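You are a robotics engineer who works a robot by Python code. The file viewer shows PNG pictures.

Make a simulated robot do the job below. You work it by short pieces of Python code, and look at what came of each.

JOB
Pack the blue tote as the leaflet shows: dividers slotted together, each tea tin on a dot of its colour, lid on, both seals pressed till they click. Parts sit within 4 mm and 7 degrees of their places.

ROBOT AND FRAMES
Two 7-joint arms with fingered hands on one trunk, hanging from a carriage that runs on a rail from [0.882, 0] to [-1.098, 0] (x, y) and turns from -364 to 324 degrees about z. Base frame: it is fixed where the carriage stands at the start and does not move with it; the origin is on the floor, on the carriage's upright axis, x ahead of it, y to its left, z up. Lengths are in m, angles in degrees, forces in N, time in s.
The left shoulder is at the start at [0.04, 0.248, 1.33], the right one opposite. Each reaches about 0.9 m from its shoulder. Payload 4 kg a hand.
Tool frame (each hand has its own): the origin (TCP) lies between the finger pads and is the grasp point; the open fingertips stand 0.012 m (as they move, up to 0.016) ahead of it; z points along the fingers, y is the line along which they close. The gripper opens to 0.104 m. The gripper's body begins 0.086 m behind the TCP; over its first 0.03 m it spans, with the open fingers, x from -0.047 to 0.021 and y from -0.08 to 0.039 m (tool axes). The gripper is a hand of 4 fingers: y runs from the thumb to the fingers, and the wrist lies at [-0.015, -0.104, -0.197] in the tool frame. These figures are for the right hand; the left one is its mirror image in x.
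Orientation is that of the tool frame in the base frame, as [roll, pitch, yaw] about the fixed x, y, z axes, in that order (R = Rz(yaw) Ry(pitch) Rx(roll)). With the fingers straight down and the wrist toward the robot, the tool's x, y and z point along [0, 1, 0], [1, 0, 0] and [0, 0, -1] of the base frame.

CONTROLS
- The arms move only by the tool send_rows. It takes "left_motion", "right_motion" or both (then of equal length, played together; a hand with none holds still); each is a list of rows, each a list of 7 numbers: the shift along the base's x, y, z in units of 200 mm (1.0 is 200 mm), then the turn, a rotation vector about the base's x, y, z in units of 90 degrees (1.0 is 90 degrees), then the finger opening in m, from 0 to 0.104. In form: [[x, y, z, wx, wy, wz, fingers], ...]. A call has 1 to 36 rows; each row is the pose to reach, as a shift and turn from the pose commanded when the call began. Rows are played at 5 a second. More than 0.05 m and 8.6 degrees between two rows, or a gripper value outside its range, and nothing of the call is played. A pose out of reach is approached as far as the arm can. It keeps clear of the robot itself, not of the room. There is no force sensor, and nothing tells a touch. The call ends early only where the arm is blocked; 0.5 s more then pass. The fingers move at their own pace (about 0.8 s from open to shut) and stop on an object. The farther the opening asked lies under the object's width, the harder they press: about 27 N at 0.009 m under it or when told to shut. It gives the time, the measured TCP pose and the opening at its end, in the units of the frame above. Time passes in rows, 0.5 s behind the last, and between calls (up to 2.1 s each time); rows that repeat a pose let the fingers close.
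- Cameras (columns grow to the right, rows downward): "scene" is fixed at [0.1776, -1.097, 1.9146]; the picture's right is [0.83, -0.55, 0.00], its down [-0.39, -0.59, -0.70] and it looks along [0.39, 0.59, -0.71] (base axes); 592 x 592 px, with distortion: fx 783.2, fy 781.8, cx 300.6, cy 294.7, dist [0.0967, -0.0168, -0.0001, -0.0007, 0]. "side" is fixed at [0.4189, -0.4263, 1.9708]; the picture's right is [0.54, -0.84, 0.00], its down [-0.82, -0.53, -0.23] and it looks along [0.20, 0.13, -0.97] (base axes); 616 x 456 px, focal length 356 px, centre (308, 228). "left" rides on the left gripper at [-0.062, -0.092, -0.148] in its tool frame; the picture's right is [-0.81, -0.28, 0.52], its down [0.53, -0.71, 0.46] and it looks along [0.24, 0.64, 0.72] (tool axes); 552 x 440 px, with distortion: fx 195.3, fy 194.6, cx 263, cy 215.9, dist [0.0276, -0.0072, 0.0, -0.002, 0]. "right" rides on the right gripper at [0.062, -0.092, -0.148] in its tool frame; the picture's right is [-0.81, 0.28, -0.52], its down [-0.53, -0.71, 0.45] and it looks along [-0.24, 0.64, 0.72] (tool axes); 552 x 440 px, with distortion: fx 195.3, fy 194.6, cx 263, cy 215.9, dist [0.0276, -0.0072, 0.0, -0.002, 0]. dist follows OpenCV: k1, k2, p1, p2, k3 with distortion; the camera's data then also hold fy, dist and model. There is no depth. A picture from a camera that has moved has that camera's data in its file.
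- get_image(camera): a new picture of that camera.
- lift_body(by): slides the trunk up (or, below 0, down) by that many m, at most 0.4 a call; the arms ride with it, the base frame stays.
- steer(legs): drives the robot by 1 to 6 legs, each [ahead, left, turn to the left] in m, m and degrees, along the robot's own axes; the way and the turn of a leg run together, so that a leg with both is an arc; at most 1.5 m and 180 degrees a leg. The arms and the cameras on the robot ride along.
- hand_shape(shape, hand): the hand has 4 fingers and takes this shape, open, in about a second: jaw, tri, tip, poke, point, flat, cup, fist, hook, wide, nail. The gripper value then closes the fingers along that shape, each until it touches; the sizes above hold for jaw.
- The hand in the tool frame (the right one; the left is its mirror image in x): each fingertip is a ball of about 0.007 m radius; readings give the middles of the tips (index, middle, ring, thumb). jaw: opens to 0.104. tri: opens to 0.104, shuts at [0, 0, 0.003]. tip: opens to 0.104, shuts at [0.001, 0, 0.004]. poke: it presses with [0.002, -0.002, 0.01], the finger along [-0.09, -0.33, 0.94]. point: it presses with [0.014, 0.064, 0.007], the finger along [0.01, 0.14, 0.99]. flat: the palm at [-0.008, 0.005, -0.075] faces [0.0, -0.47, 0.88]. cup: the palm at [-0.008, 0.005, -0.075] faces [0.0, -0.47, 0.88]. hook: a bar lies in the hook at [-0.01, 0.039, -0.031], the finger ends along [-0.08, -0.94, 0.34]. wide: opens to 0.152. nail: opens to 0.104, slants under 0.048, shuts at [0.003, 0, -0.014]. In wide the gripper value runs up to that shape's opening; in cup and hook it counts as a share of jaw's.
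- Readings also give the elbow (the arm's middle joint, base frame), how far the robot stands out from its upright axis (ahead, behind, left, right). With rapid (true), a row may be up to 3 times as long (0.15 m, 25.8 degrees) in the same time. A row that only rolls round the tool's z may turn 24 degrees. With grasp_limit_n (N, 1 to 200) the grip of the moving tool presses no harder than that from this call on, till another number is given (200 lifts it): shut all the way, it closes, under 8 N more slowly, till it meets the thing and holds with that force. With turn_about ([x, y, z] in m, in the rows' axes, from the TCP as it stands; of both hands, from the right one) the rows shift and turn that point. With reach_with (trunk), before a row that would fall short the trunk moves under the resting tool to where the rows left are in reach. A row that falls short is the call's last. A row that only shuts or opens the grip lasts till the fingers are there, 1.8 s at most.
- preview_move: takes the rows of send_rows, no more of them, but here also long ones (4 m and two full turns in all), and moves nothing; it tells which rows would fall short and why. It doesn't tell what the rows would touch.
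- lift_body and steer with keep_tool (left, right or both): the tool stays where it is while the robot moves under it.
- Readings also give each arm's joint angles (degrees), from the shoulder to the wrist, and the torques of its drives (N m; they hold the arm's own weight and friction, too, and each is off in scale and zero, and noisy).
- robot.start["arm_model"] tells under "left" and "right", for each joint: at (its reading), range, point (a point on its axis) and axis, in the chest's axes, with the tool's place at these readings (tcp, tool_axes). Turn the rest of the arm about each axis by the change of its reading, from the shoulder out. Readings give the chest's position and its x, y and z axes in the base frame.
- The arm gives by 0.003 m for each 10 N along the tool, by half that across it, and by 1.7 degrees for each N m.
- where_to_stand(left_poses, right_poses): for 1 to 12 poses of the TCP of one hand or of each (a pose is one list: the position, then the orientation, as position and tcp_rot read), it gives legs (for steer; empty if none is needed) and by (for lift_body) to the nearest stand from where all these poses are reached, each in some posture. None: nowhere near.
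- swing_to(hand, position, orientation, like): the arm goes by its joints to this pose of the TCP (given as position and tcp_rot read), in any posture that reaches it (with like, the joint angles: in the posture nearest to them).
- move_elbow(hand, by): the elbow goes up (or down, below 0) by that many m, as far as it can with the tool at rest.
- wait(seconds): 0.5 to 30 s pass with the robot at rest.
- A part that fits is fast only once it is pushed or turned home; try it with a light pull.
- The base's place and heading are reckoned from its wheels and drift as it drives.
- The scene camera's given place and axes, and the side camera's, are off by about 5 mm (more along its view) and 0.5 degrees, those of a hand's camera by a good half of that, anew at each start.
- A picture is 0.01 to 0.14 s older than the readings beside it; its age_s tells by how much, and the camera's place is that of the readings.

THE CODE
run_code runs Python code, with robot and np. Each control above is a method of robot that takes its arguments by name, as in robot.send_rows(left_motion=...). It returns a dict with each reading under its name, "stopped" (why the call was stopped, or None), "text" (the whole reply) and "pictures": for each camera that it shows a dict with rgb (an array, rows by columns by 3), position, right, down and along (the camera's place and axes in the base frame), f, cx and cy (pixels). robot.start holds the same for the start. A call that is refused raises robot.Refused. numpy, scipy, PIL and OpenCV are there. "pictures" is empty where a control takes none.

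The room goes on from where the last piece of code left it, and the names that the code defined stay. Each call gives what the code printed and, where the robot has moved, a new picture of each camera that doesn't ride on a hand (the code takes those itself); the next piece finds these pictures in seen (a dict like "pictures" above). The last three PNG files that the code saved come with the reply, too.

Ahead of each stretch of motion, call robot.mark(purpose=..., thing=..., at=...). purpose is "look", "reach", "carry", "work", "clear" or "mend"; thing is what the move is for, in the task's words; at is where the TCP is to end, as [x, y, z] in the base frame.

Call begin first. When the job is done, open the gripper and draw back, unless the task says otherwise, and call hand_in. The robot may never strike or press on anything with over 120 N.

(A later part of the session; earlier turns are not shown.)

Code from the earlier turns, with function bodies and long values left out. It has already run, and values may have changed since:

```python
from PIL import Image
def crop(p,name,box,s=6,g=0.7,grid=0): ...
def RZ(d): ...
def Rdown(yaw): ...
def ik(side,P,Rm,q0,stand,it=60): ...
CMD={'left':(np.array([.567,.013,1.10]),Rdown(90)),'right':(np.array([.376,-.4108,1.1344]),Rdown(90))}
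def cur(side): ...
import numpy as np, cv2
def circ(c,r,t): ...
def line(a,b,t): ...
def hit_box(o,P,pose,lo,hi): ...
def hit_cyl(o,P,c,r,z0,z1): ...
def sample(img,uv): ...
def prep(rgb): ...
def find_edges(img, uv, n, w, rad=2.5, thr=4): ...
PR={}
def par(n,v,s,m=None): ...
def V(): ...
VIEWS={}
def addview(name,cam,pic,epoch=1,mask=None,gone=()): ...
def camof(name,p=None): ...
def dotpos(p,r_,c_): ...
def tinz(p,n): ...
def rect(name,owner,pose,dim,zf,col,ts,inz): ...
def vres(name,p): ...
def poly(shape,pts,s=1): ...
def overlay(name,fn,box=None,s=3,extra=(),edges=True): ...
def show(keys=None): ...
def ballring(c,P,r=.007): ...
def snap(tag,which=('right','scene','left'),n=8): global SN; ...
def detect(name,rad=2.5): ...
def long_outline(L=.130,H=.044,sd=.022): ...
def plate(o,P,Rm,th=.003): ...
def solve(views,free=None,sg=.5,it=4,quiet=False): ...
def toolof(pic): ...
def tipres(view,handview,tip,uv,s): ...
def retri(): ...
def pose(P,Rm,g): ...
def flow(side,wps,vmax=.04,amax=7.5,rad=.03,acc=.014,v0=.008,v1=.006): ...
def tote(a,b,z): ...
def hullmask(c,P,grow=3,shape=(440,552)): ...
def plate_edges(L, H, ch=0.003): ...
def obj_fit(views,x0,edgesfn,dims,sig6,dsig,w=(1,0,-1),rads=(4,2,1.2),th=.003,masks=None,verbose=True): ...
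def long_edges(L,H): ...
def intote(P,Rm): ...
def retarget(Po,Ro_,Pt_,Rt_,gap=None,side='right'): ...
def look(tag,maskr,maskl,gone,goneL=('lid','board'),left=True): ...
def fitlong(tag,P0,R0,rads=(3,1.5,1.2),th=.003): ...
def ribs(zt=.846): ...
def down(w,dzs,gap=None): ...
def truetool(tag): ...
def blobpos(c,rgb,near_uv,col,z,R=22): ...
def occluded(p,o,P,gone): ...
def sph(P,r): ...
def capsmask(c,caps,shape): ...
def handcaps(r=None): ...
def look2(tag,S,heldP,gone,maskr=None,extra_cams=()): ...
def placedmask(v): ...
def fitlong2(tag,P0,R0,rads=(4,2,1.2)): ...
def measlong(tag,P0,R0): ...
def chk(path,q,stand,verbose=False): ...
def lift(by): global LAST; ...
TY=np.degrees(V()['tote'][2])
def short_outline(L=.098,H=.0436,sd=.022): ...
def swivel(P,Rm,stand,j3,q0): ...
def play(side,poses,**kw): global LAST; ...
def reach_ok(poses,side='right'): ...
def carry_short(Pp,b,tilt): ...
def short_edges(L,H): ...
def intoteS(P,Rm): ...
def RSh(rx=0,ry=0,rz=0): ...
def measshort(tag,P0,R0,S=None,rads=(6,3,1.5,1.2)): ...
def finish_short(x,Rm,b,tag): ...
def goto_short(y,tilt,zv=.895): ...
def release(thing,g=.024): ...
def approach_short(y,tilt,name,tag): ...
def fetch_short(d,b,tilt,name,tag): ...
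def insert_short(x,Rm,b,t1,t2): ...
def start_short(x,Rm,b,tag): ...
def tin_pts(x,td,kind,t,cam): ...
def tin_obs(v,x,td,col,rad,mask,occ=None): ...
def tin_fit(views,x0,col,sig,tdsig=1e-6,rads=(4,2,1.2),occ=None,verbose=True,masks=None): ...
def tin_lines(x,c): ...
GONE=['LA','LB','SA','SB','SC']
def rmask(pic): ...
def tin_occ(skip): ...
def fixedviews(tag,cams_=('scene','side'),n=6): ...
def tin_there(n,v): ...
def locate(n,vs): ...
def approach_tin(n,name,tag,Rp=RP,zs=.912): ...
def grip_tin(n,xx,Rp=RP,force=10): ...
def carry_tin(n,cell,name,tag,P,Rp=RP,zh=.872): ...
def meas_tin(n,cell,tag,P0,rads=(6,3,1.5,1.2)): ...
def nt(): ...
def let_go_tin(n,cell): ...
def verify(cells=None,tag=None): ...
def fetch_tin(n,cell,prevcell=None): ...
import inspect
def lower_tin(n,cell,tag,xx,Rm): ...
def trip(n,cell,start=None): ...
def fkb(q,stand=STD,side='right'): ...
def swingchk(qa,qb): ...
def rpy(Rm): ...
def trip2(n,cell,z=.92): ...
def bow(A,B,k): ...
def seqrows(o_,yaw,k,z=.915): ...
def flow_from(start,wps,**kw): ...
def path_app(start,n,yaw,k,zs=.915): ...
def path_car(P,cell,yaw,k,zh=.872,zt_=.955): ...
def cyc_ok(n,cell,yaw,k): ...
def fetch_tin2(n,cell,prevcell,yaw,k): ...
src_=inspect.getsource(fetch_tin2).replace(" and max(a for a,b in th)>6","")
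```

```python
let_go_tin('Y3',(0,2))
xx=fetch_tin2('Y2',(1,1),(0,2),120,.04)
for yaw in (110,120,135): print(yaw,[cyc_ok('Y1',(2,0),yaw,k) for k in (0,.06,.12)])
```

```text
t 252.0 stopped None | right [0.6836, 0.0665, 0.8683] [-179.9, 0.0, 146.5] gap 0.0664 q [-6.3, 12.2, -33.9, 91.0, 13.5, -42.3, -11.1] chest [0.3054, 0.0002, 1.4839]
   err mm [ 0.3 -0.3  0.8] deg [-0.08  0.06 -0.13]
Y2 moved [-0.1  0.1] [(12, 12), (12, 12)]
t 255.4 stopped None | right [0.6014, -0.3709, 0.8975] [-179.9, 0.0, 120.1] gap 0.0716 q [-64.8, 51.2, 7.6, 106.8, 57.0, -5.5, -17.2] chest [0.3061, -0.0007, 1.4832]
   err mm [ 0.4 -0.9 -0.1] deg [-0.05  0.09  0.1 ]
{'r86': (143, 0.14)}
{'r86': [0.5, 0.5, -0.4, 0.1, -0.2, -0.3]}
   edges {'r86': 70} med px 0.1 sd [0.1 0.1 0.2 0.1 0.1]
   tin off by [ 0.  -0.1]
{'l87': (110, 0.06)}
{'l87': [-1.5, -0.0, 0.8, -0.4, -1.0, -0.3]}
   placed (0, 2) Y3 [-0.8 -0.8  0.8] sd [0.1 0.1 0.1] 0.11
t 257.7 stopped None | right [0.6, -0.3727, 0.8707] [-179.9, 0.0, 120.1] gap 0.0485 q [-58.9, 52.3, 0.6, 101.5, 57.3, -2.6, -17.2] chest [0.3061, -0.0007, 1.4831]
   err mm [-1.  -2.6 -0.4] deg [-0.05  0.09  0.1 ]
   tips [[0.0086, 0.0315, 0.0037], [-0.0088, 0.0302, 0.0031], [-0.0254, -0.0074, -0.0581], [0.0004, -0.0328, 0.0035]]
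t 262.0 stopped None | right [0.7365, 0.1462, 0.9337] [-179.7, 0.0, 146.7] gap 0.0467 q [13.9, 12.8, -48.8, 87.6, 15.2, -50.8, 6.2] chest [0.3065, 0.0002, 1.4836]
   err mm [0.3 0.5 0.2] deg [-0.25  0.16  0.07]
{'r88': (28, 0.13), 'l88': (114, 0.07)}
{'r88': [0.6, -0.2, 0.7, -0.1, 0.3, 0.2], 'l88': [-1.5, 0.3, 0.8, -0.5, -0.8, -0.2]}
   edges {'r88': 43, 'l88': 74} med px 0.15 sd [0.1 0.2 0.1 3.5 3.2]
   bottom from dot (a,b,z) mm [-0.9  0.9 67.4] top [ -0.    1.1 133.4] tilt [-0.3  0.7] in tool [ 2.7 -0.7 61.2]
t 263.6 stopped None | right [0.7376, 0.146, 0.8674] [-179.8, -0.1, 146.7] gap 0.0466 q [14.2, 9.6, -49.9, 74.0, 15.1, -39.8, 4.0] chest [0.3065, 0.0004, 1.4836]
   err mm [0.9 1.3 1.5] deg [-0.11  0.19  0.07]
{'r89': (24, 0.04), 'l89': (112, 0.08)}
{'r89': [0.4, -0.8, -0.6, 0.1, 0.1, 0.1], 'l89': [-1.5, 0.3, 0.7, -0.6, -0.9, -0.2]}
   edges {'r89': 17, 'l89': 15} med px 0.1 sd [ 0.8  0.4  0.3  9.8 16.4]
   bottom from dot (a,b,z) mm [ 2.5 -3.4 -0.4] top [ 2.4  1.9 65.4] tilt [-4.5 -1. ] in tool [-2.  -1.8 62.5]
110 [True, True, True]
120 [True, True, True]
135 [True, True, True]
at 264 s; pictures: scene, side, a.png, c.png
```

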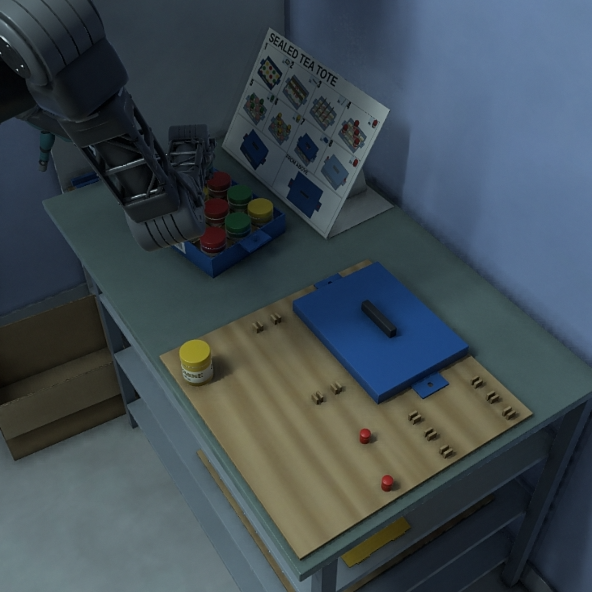

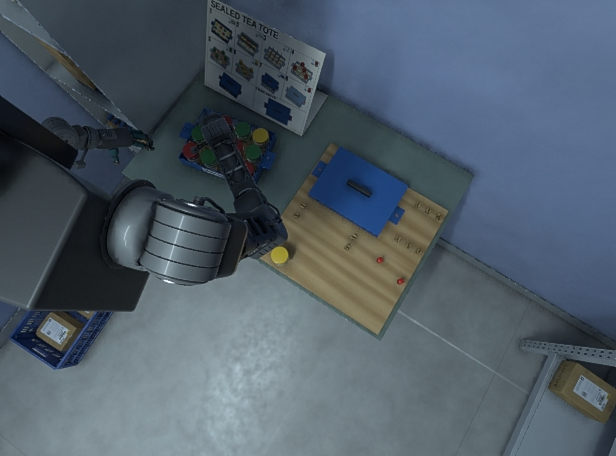

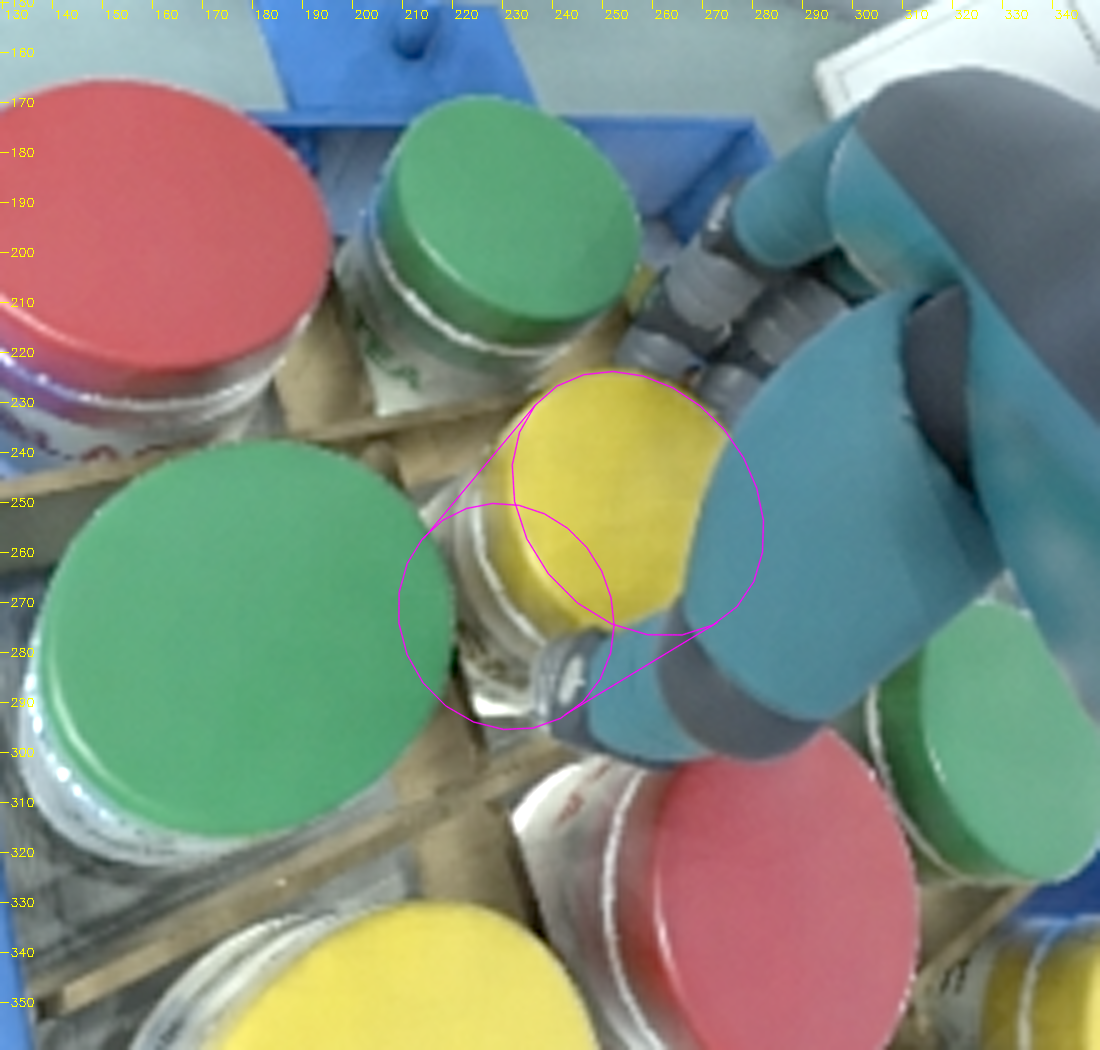

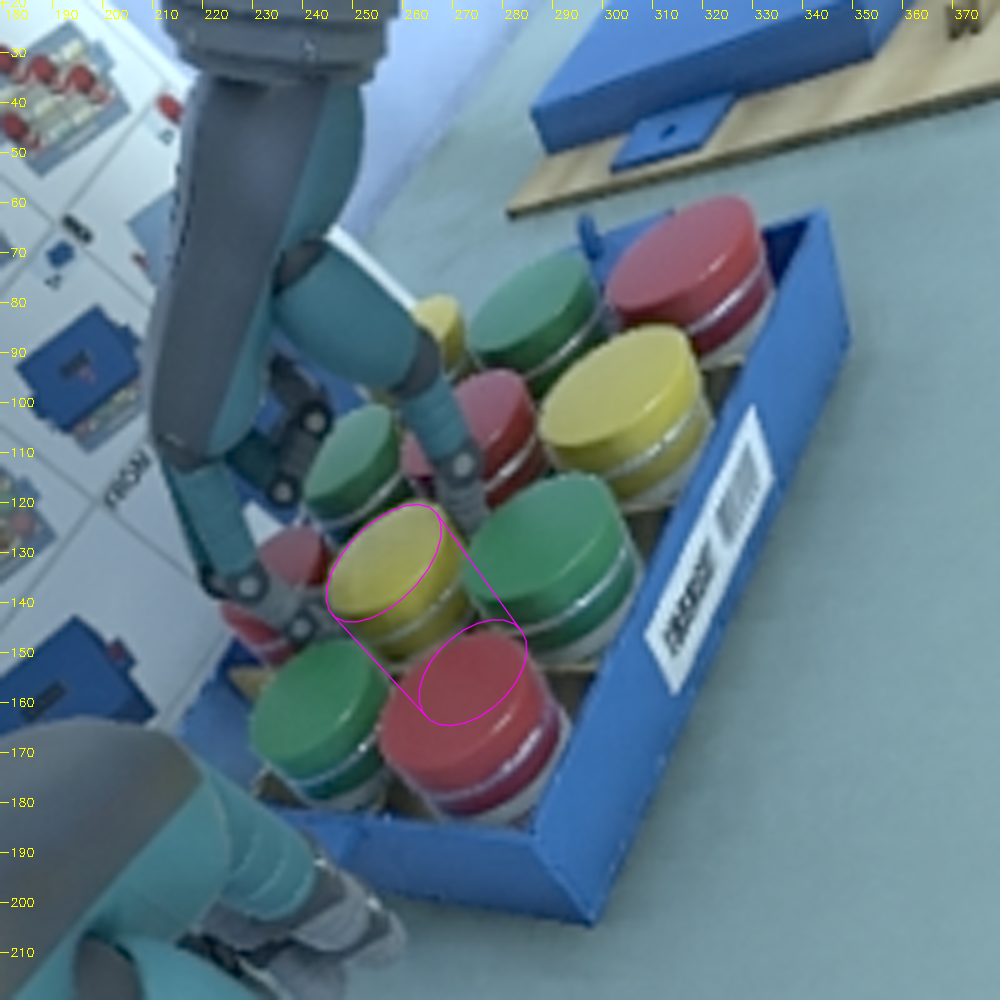

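```python
let_go_tin('Y2',(1,1))
xx=fetch_tin2('Y1',(2,0),(1,1),135,0)
```

```text
t 264.9 stopped None | right [0.7364, 0.1444, 0.8657] [-179.7, 0.0, 146.7] gap 0.0659 q [14.1, 9.6, -49.9, 73.9, 15.0, -39.7, 4.0] chest [0.3065, 0.0003, 1.4836]
   err mm [-0.3 -0.3 -0.2] deg [-0.25  0.16  0.07]
Y1 moved [0.1 0.1] [(12, 12), (5, 5)]
t 268.2 stopped None | right [0.5196, -0.253, 0.898] [180.0, 0.2, 135.1] gap 0.0702 q [-63.0, 50.9, -8.2, 117.1, -9.0, -9.9, 32.5] chest [0.3065, 0.0002, 1.4832]
   err mm [-1.1  0.4  0.4] deg [-0.14 -0.14  0.1 ]
{'r91': (84, 0.07)}
{'r91': [1.1, 0.1, 0.0, 0.0, 0.8, 0.5]}
   edges {'r91': 67} med px 0.12 sd [0.1 0.1 0.3 0.1 0.1]
   tin off by [0.1 0.1]
{'l92': (112, 0.07)}
{'l92': [-1.5, 0.2, 0.8, -0.5, -1.0, -0.2]}
   placed (1, 1) Y2 [0.2 0.6 1. ] sd [0.2 0.1 0.1] 0.14
t 270.6 stopped None | right [0.5197, -0.2533, 0.8712] [-179.9, 0.2, 135.1] gap 0.0468 q [-57.8, 49.0, -12.3, 111.6, -9.2, -8.1, 31.5] chest [0.3065, 0.0003, 1.4832]
   err mm [-1.   0.1  0.1] deg [-0.21 -0.07  0.1 ]
   tips [[0.0088, 0.0307, 0.0039], [-0.0091, 0.0312, 0.0041], [-0.0255, -0.0073, -0.0598], [0.001, -0.0323, 0.003]]
t 276.7 stopped None | right [0.7875, 0.2234, 0.9323] [-179.9, 0.0, 146.6] gap 0.0459 q [34.0, 4.9, -64.2, 65.1, 23.5, -43.3, 15.6] chest [0.3065, 0.0003, 1.4835]
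   err mm [-0.1 -0.3 -1.2] deg [-0.08  0.06 -0.03]
{'r93': (28, 0.08), 'l93': (111, 0.07)}
{'r93': [-0.8, 0.0, -0.1, -0.0, -0.3, 0.2], 'l93': [-1.5, 0.1, 0.8, -0.5, -0.9, -0.2]}
   edges {'r93': 39, 'l93': 58} med px 0.09 sd [0.2 0.2 0.1 3.5 3.3]
   bottom from dot (a,b,z) mm [ 2.3 -0.5 65.2] top [  3.    0.2 131.2] tilt [-0.8  0.5] in tool [ 0.2  0.6 63. ]
t 278.4 stopped None | right [0.7848, 0.2241, 0.867] [180.0, 0.0, 146.6] gap 0.046 q [33.3, -1.0, -65.1, 48.6, 24.3, -31.8, 11.8] chest [0.3065, 0.0003, 1.4835]
   err mm [-0.1  1.  -1.1] deg [-0.   -0.   -0.03]
{'r94': (16, 0.12), 'l94': (111, 0.06)}
{'r94': [0.5, 0.0, -0.0, -0.1, 0.2, -0.0], 'l94': [-1.4, 0.2, 0.8, -0.5, -0.9, -0.3]}
   edges {'r94': 13, 'l94': 11} med px 0.11 sd [ 1.2  1.2  0.4 23.1 21.8]
   bottom from dot (a,b,z) mm [ 1.9 -2.8 -0.7] top [ 2.2  2.  65.1] tilt [-4.1 -0.7] in tool [-3.6  0.5 64.7]
at 278 s; pictures: scene, side, a.png, c.png
```

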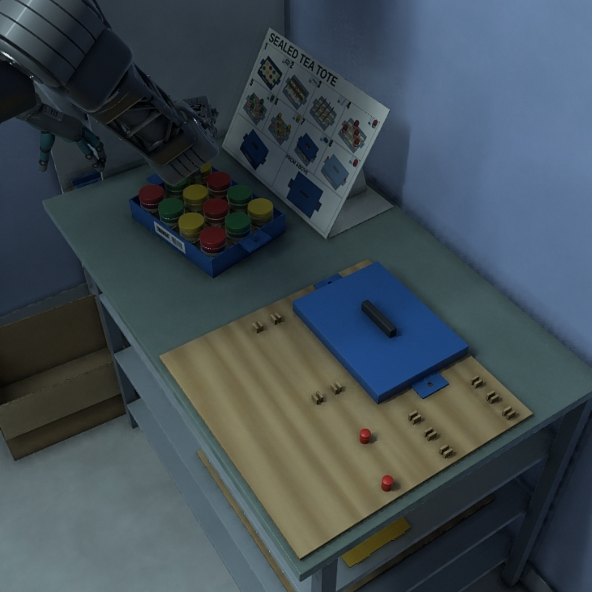

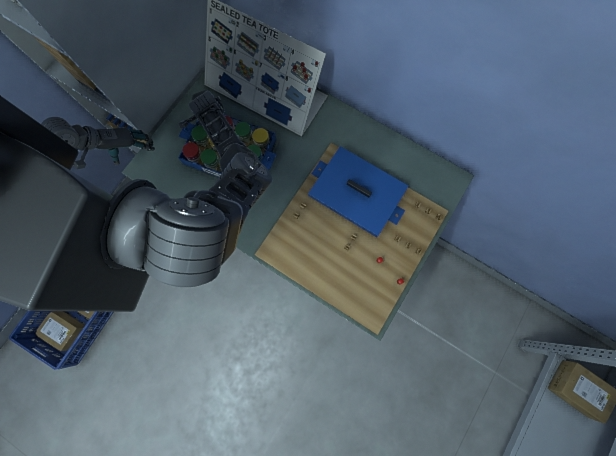

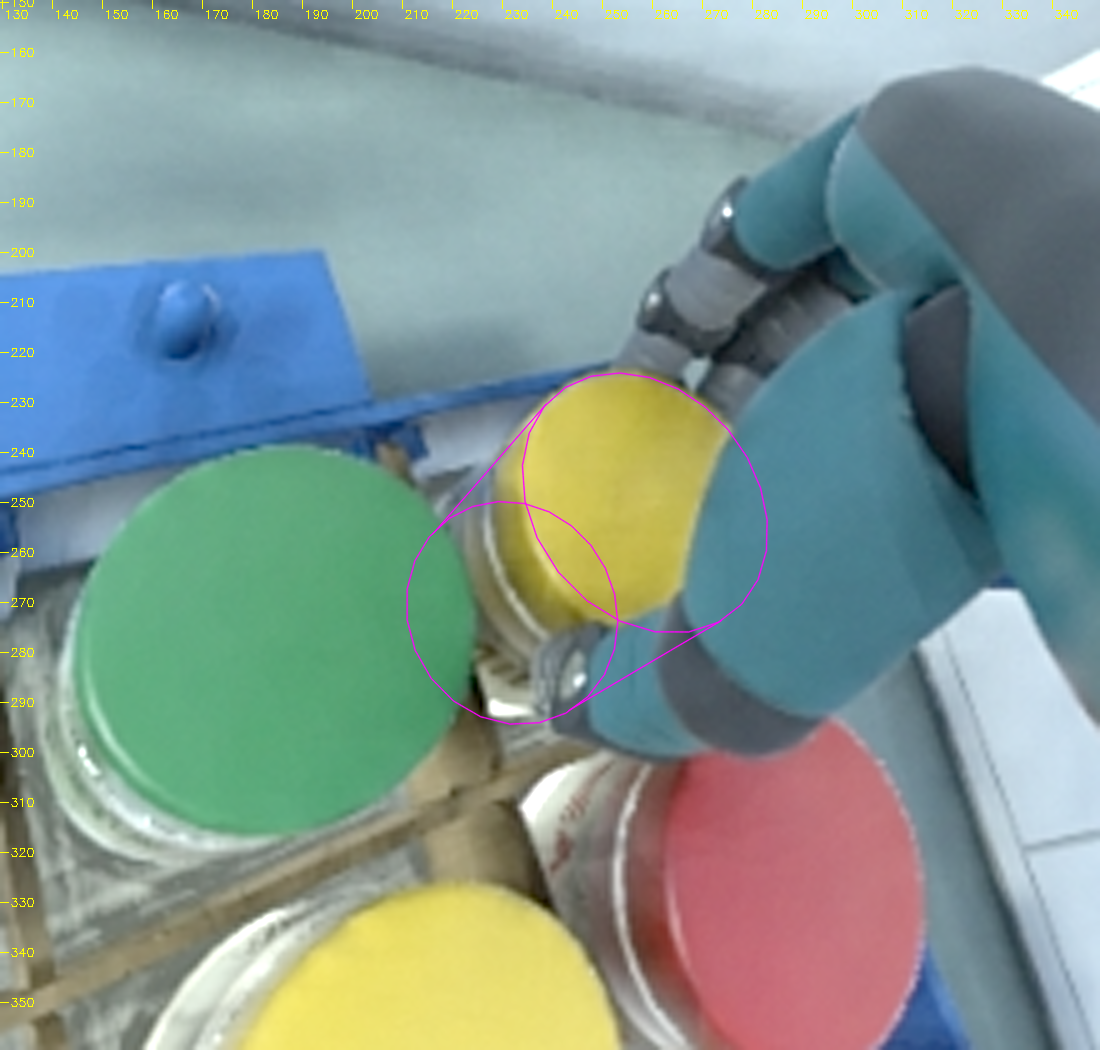

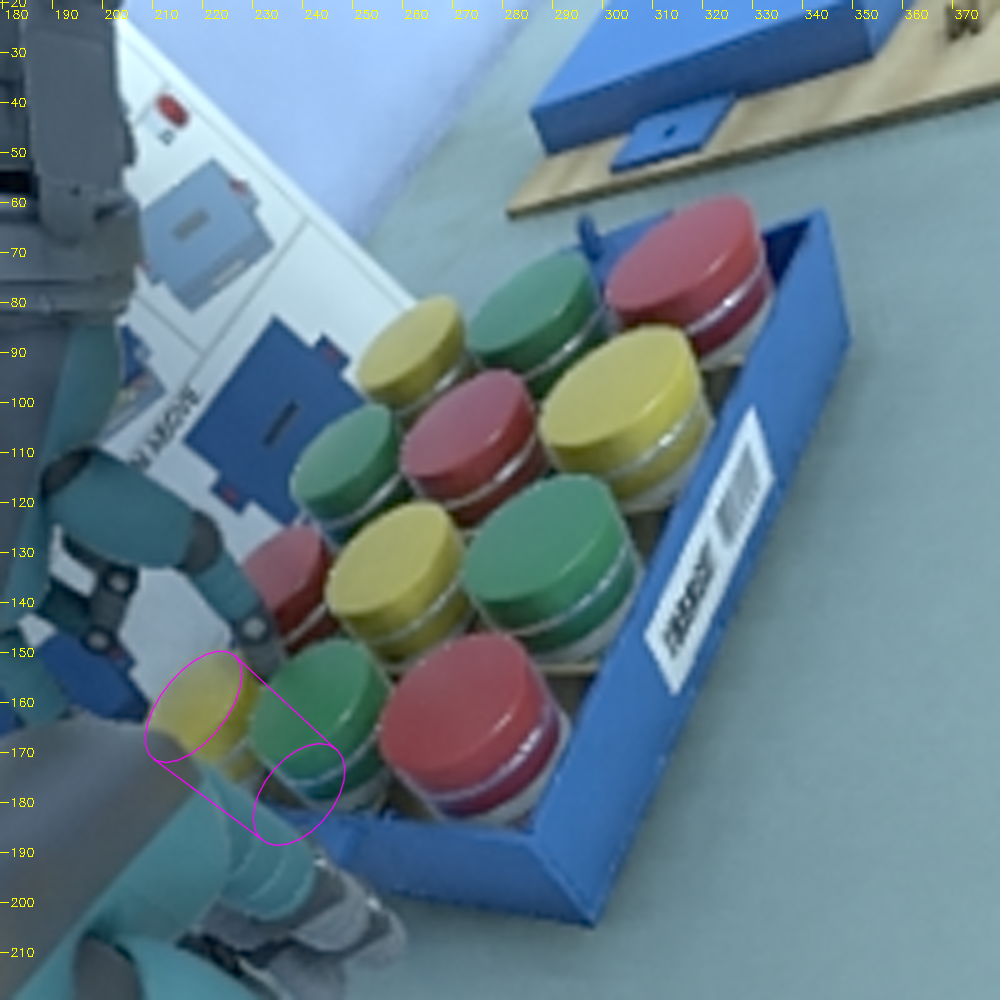

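```python
def montage(items,fn,half=14,s=11,cols=4):
    tiles=[]
    for v,P,ex in items:
        u=np.round(camof(v).proj(np.array([P]))[0]).astype(int); box=(u[0]-half,u[1]-half,u[0]+half,u[1]+half)
        Hh,Ww=VIEWS[v]['img'].shape[:2]
        if box[0]<0 or box[1]<0 or box[2]>Ww or box[3]>Hh: continue
        overlay(v,'/tmp/t.png',box,s,extra=ex,edges=False); a=np.array(Image.open('/tmp/t.png')); cv2.putText(a,v,(a.shape[1]-50,a.shape[0]-6),0,.5,(255,255,255),1); tiles.append(a)
    while len(tiles)%cols: tiles.append(tiles[0]*0)
    Image.fromarray(np.vstack([np.hstack(tiles[i:i+cols]) for i in range(0,len(tiles),cols)])).save(fn)
A24=np.linspace(0,2*np.pi,25)
def pinlines(b,r=.004,z0=.852,z1=.866):
    return [circ(tote(0,b,z0),r,A24),np.array([tote(0,b,z0),tote(0,b,z1)])]
montage([(v,tote(0,.154,.858),pinlines(.154)) for v in ['r94','r93','r62','r61','r72','r73','r89','r88','r56','r52','sc92','sd92']],'a.png')
montage([(v,tote(0,-.154,.858),pinlines(-.154)) for v in ['r67','r66','r79','r78','r47','r46','r54','r76','l94','l77','sc92','sd92']],'b.png')
```

```text
at 278 s; pictures: a.png, t.png, b.png
```

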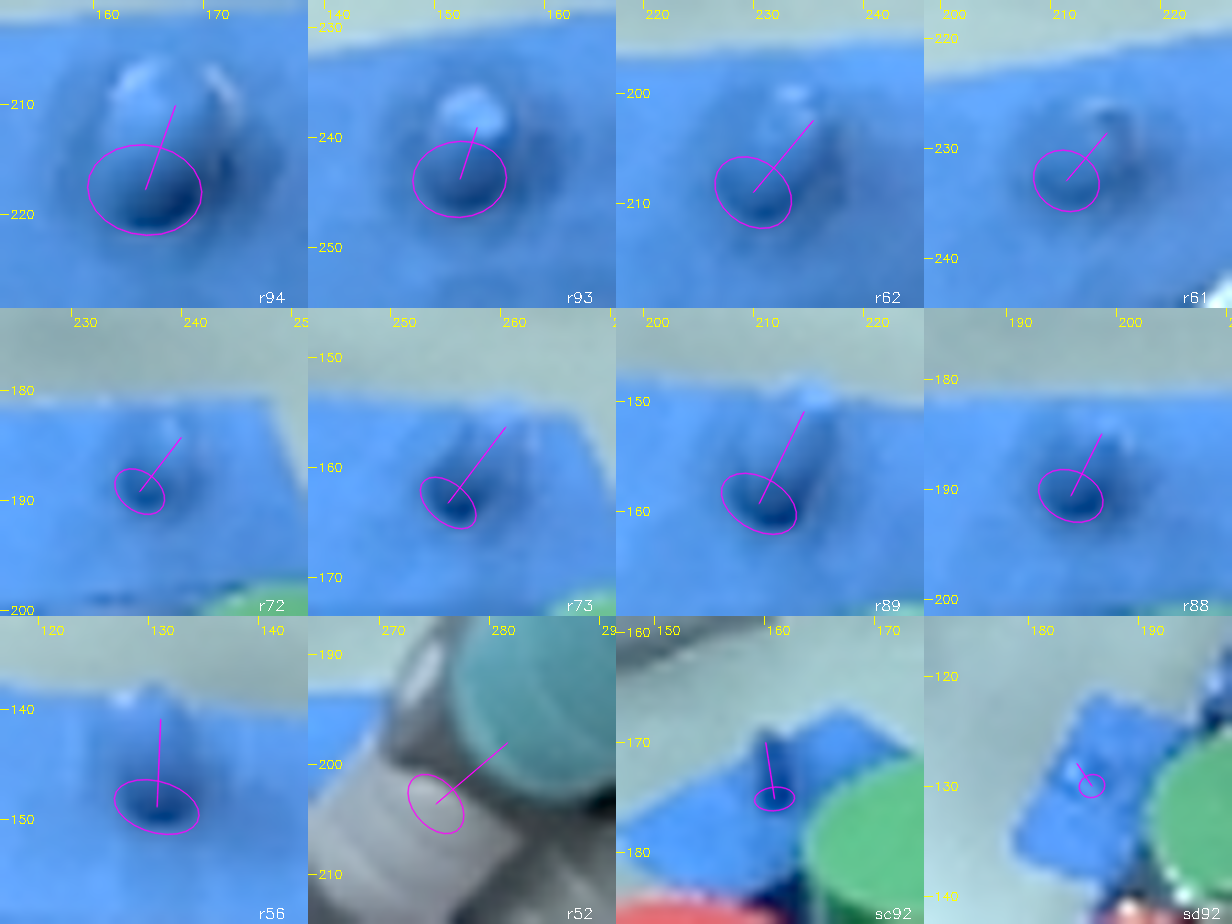

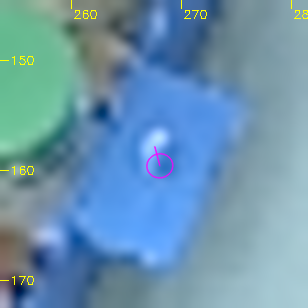

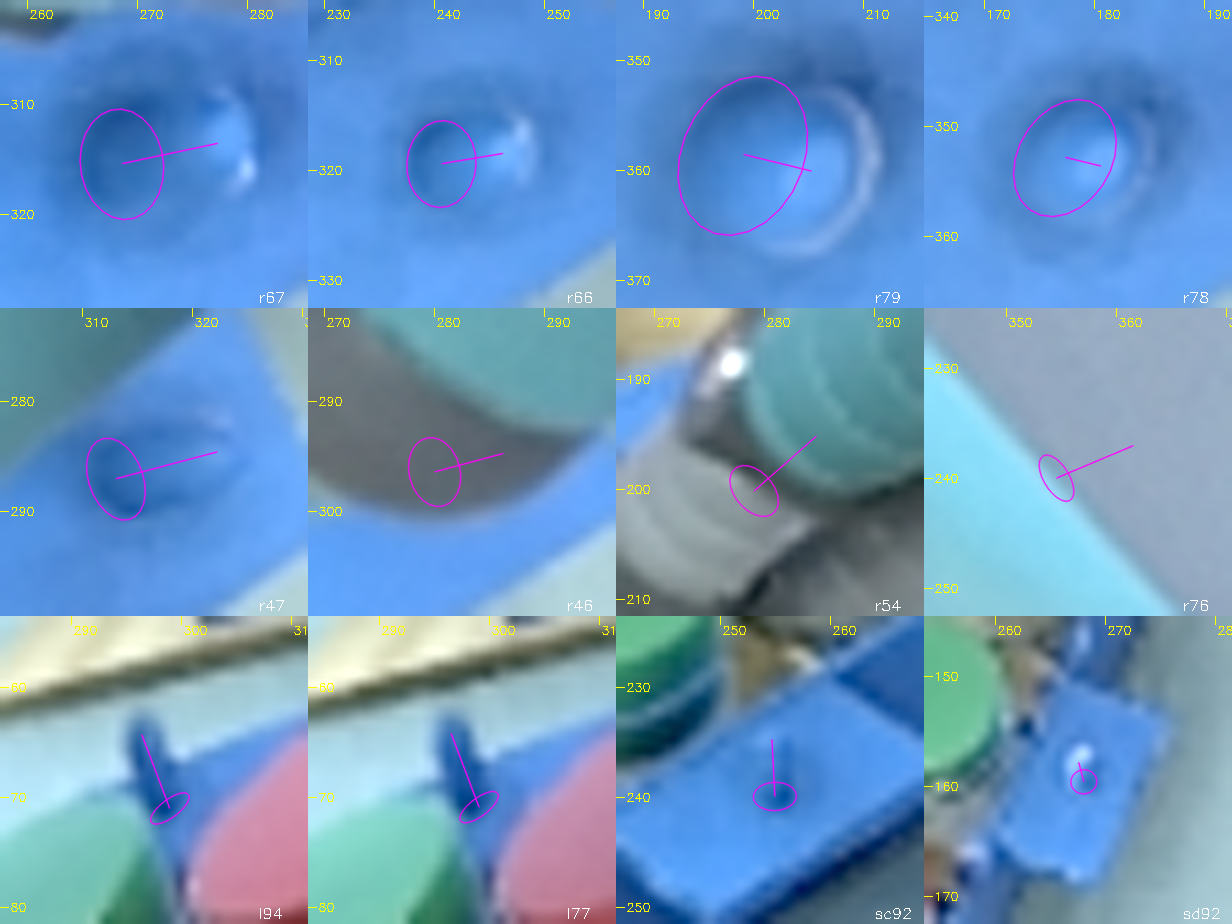

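```python
def lidp(a,b,z): 
    l=V()['lid']; return np.r_[RZ(np.degrees(l[2]))[:2,:2]@[a,b]+l[:2],z]
def holelines(b,r=.005,z=.8135): return [circ(lidp(0,b,z),r,A24)]
rv=[v for v in VIEWS if v[0]=='r' and 'n_'+v in PR]
def near(P,n=7,maskcheck=True):
    out=[]
    for v in rv:
        c=camof(v); q=(P-c.t)@c.R
        if q[2]<.03: continue
        u=c.proj(np.array([P]))[0]
        if not(20<u[0]<530 and 20<u[1]<420): continue
        hm=VIEWS[v].get('hand'); 
        if hm is None or hm[int(u[1]),int(u[0])]: continue
        out.append((np.linalg.norm(P-c.t),v))
    return [v for d_,v in sorted(out)[:n]]
it=[]
for b in (.154,-.154):
    P=lidp(0,b,.8135); it+=[(v,P,holelines(b)) for v in near(P,4)+['l92','sc92']]
montage(it,'a.png')
def boxlines(f,ha,hb,z0,z1):
    c4=[(ha,hb),(ha,-hb),(-ha,-hb),(-ha,hb),(ha,hb)]
    return [np.array([f(a,b,z) for a,b in c4]) for z in (z0,z1)]+[np.array([f(a,b,z0),f(a,b,z1)]) for a,b in c4[:4]]
P=lidp(0,0,.845)
montage([(v,P,boxlines(lidp,.0075,.04,.8355,.852)) for v in near(P,4)+['sd92','sc92']],'b.png',half=34,s=6,cols=3)
```

```text
at 278 s; pictures: a.png, t.png, b.png
```

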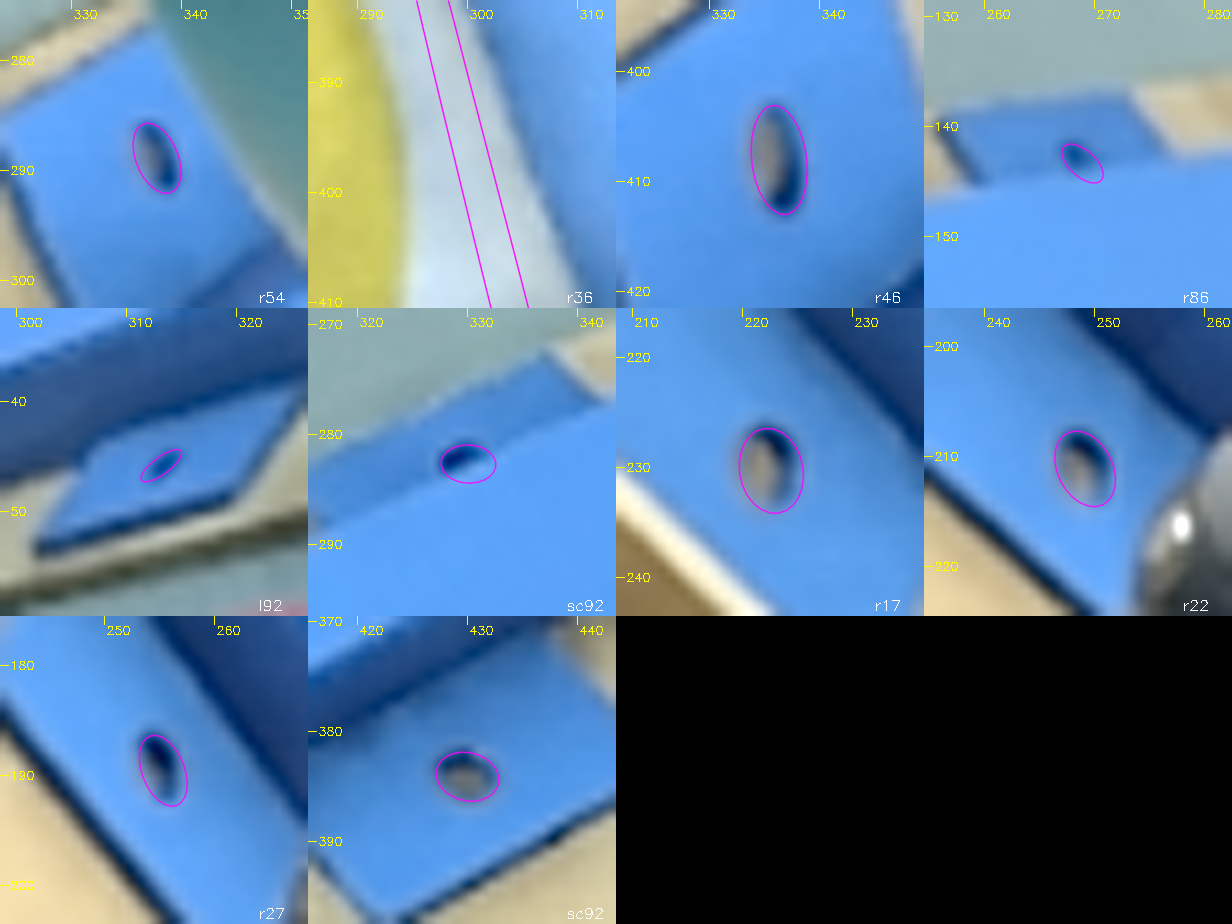

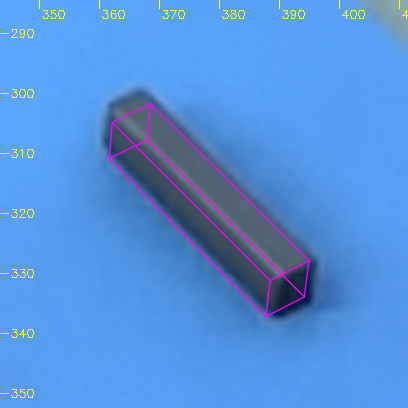

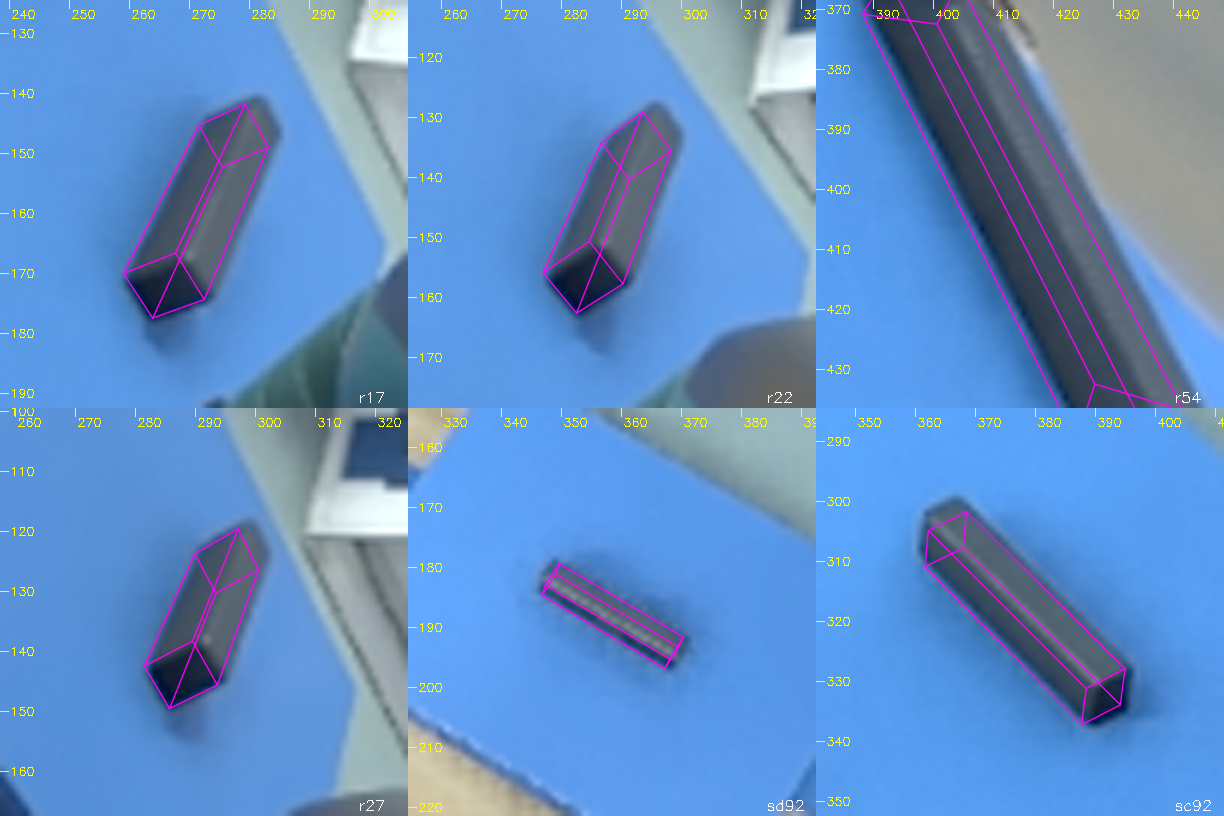

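```python
vs=fixedviews(nt())
for rad in (3,1.5):
    for v in vs: detect(v,rad)
print({v:np.round(np.median(np.abs(vres(v,V()))),2) if 0 else len(VIEWS[v]['obs']) for v in vs})
RLp=Rdown(90+np.degrees(V()['lid'][2])); RLt=Rdown(90+TY); ZG=.850; ZL=ZG+(.8527-.8096)
HP=lidp(0,0,ZG); P,Rc,_=cur('right')
s0=np.array([.6876,-.5272]); s1=np.array([.6637,-.6174])
rows=[pose(np.r_[P[:2],.915],Rc,.066),pose(np.r_[HP[:2],.915],RLp,.04),pose(HP,RLp,0),pose(np.r_[HP[:2],.945],RLp,0),pose([.765,-.2,.945],Rdown(96),0),pose(tote(0,0,.945),RLt,0),pose(tote(0,0,ZL),RLt,0)]
print(reach_ok(rows))
rowsL=[pose(tote(0,0,.93),RLt,0),pose([*s0,.9],RLt,0),pose([*s0,.825],RLt,0),pose([*s0,.93],RLt,0),pose(tote(0,.154,.93),RLt,0),pose(tote(0,.154,.865),RLt,0)]
print(reach_ok(rows+rowsL))
for cz in (1.484,1.44,1.40):
  for hd in (15,25):
    print(cz,hd,[(lambda r:(np.round(r[0]).astype(int).tolist(),round(r[1]),round(r[2])))(ik('right',P_,R_,[20,0,-55,60,20,-50,30],(.3063,hd,cz),40)) for P_,R_ in [(tote(0,0,ZL),RLt),(tote(0,.154,.865),RLt)]])
```

```text
{'sc95': 9, 'sd95': 11}
True
right hand would fall short: row 12, 13 (row 12: the arm would meet the robot's body; short by 0.496 m and 1.0 degrees; another posture of the arm reaches the last pose; with reach_with the robot looks for a place from which the rows are in reach)
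False
1.484 15 [([12, 9, -54, 82, -19, -63, 65], 0, 32), ([25, -18, -63, 41, -24, -56, 80], 0, 5)]
1.484 25 [([5, 15, -47, 89, -20, -65, 69], 0, 38), ([21, -8, -58, 55, -24, -62, 81], 0, 15)]
1.44 15 [([12, 11, -54, 90, -16, -69, 62], 0, 34), ([24, -13, -64, 55, -20, -65, 75], 0, 10)]
1.44 25 [([5, 17, -47, 98, -18, -72, 66], 0, 40), ([20, -5, -57, 66, -22, -70, 77], 0, 18)]
1.4 15 [([13, 12, -53, 97, -14, -75, 60], 0, 35), ([24, -11, -64, 65, -18, -71, 72], 0, 12)]
1.4 25 [([6, 18, -46, 104, -16, -77, 64], 0, 38), ([20, -3, -57, 74, -20, -76, 74], 0, 20)]
at 278 s; pictures: scene, side
```

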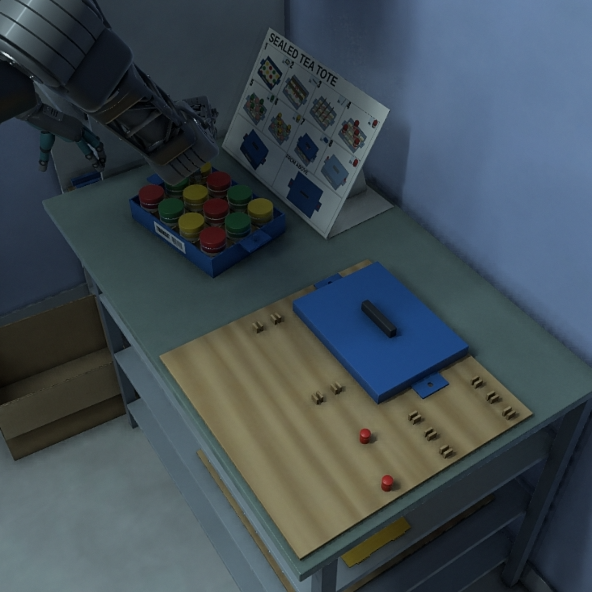

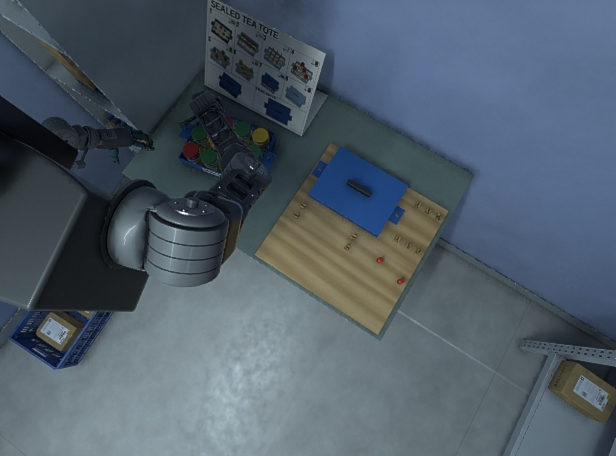

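```python
let_go_tin('Y1',(2,0))
P,Rc,g0=cur('right')
path=flow('right',[(np.r_[P[:2],.918],Rc,g0),(np.r_[HP[:2],.915],RLp,.036),(np.r_[HP[:2],.878],RLp,.036)],vmax=.045,amax=8,rad=.025)
assert reach_ok(path+rows[2:])
robot.mark(purpose='reach',thing='lid',at=list(map(float,HP)))
play('right',path)
tagL=nt(); S=snap(tagL,('right',),6); look2(tagL,S,None,GONE,maskr=rmask(S['right']))
Pt,Rt=truetool('r'+tagL); print('hand off',np.round((Pt-CMD['right'][0])*1000,1))
overlay('r'+tagL,'a.png',(0,0,552,440),2,extra=boxlines(lidp,.007,.041,.8355,.8555)+holelines(.154,.0045)+holelines(-.154,.0045))
o_=verify()
```

```text
t 279.7 stopped None | right [0.7845, 0.2229, 0.8668] [-180.0, 0.0, 146.5] gap 0.066 q [33.3, -1.2, -65.1, 48.2, 24.3, -31.6, 11.8] chest [0.3065, 0.0003, 1.4835]
   err mm [-0.4 -0.2 -1.3] deg [-0.    0.   -0.13]
t 283.5 stopped None | right [0.8527, -0.3476, 0.8781] [180.0, 0.0, 90.3] gap 0.0373 q [-3.2, 56.3, -33.1, 82.9, 15.1, -27.5, 58.9] chest [0.3064, 0.0004, 1.4841]
   err mm [-0.4 -0.4  0.1] deg [0.   0.   0.27]
{'r96': (103, 0.15)}
{'r96': [0.9, -1.0, -0.7, -0.2, -0.1, -1.8]}
hand off [ 0.5 -0.3  0.5]
{'l97': (108, 0.07)}
{'l97': [-1.5, 0.2, 0.7, -0.4, -1.0, -0.3]}
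   placed (2, 1) R0 [0.2 0.9 0.4] sd [0.3 0.2 0.2] 0.11
   placed (1, 2) R1 [ 0.2 -0.6  0.9] sd [0.2 0.2 0.2] 0.1
   placed (0, 3) R2 [ 0.5 -0.2  0.9] sd [0.2 0.2 0.1] 0.13
   placed (0, 0) R3 [ 0.2  0.7 -0.1] sd [0.2 0.1 0.2] 0.13
   placed (2, 2) G0 [ 0.6 -0.3  1. ] sd [0.3 0.2 0.2] 0.16
   placed (1, 0) G1 [ 0.3 -0.1  1.1] sd [0.3 0.2 0.2] 0.13
   placed (1, 3) G2 [ 1.2 -1.   1. ] sd [0.2 0.2 0.2] 0.14
   placed (0, 1) G3 [-0.3  0.3  0.7] sd [0.2 0.2 0.2] 0.15
   placed (2, 3) Y0 [0.3 0.2 0.7] sd [0.2 0.2 0.2] 0.11
   placed (0, 2) Y3 [-0.8 -0.8  0.6] sd [0.2 0.2 0.2] 0.14
   placed (1, 1) Y2 [0.4 0.5 0.7] sd [0.2 0.2 0.2] 0.13
   placed (2, 0) Y1 [-0.6  0.6  0.4] sd [0.3 0.2 0.2] 0.15
at 284 s; pictures: scene, side, a.png
```

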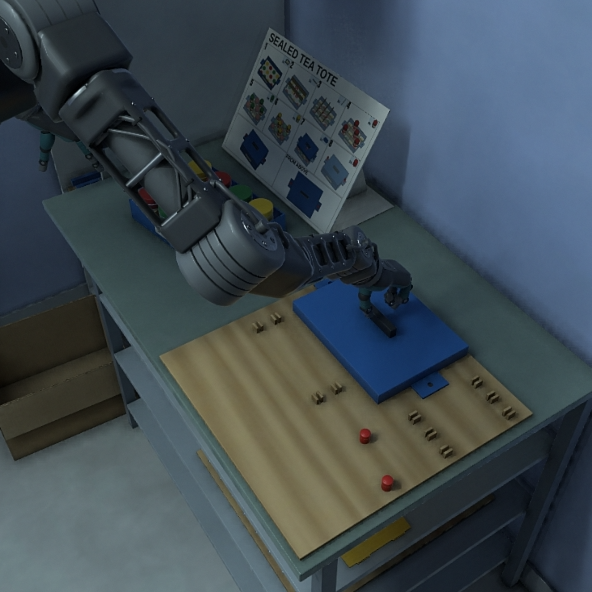

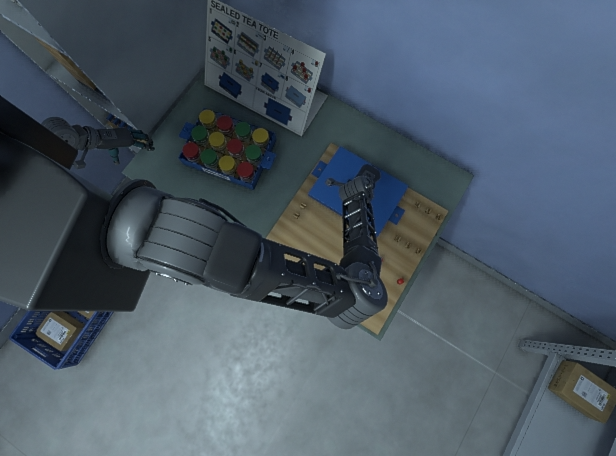

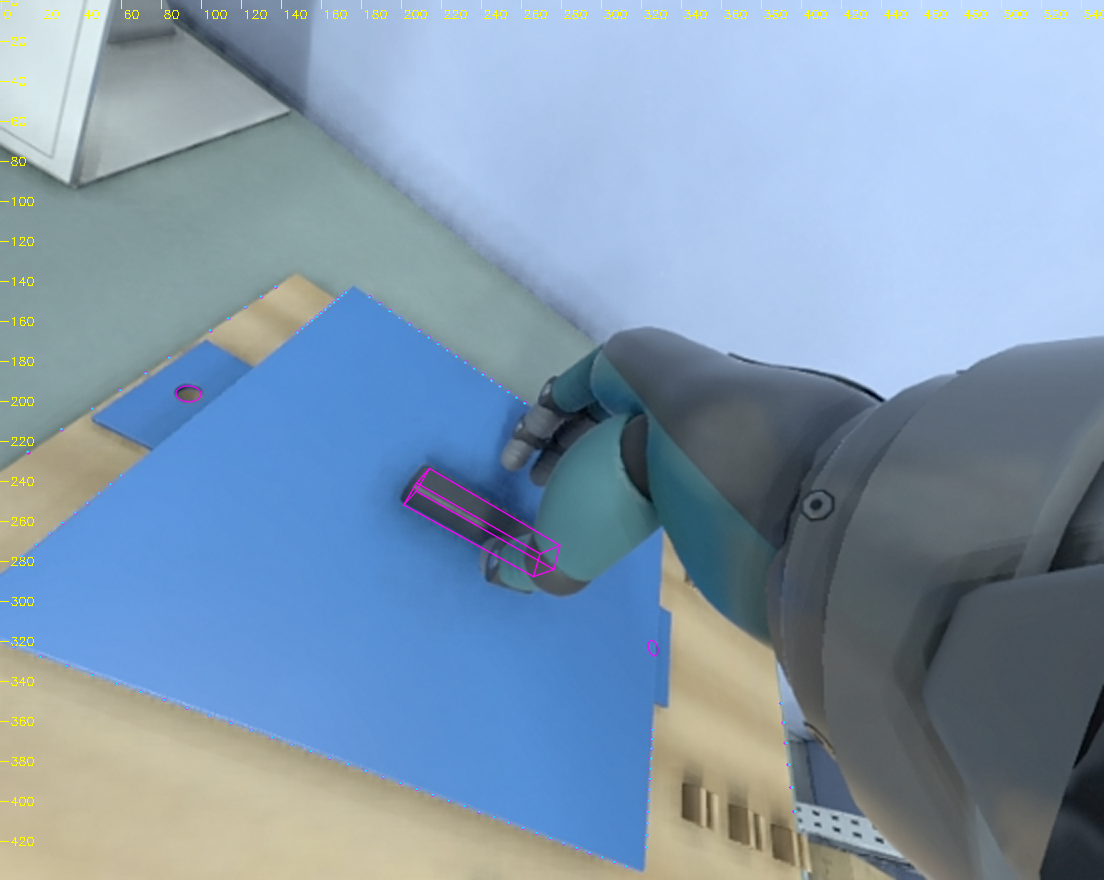

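```python
Pg=HP+[0,0,-.0003]
r=play('right',[pose(Pg+[0,0,dz],RLp,g_) for dz,g_ in[(.018,.035),(.007,.033),(0,.031)]]+[pose(Pg,RLp,0.)],grasp_limit_n=25)
print(r['right_fingertips']); assert .006<r['right_finger_gap']<.018
S=snap('lg',('right',),4); addview('rlg','right',S['right'],1,None,gone=GONE); overlay('rlg','c.png',(0,0,552,440),2,extra=boxlines(lidp,.1027,.1358,.8096,.8355)+holelines(.154,.0045),edges=False)
ZH=Pg[2]+(.884-.8096)
path=flow('right',[(np.r_[HP[:2],.935],RLp,0),([.775,-.2,.948],Rdown(95),0),(tote(0,0,.945),RLt,0),(tote(0,0,ZH),RLt,0)],vmax=.032,amax=5,rad=.03,acc=.008)
print(len(path)); assert len(path)<=36 and reach_ok(path[::-2][::-1]+[pose(tote(0,0,ZL),RLt,0)])
robot.mark(purpose='carry',thing='lid',at=list(map(float,tote(0,0,ZL))))
GONE.append('lid')
r=play('right',path); print(r['right_fingertips'])
SL1=snap('L1',('right','left','scene','side'),6)
crop(SL1['right'],'a.png',(0,0,552,440),2,grid=20); crop(SL1['left'],'b.png',(160,20,400,240),4,grid=20);
```

```text
t 286.0 stopped None | right [0.8527, -0.3476, 0.8492] [180.0, 0.0, 90.2] gap 0.0079 q [-1.2, 51.8, -34.1, 76.4, 13.4, -24.5, 57.4] chest [0.3064, 0.0003, 1.484]
   err mm [-0.4 -0.4 -0.5] deg [0.   0.   0.17]
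[[0.0109, 0.0117, 0.0036], [-0.0059, 0.0102, 0.0043], [-0.0249, -0.0062, -0.0598], [0.0008, -0.0126, 0.0026]]
21
t 290.7 stopped None | right [0.7417, 0.1136, 0.9242] [179.8, 0.1, 101.7] gap 0.0072 q [11.2, 10.1, -53.2, 88.1, -17.5, -67.3, 62.5] chest [0.3069, 0.0007, 1.4845]
   err mm [0.1 0.4 0.1] deg [-0.06 -0.22  0.07]
[[0.0098, 0.0122, 0.0048], [-0.0092, 0.0108, 0.0034], [-0.0258, -0.0048, -0.0661], [0.0016, -0.013, 0.0023]]
at 291 s; pictures: scene, side, c.png, a.png, b.png
```

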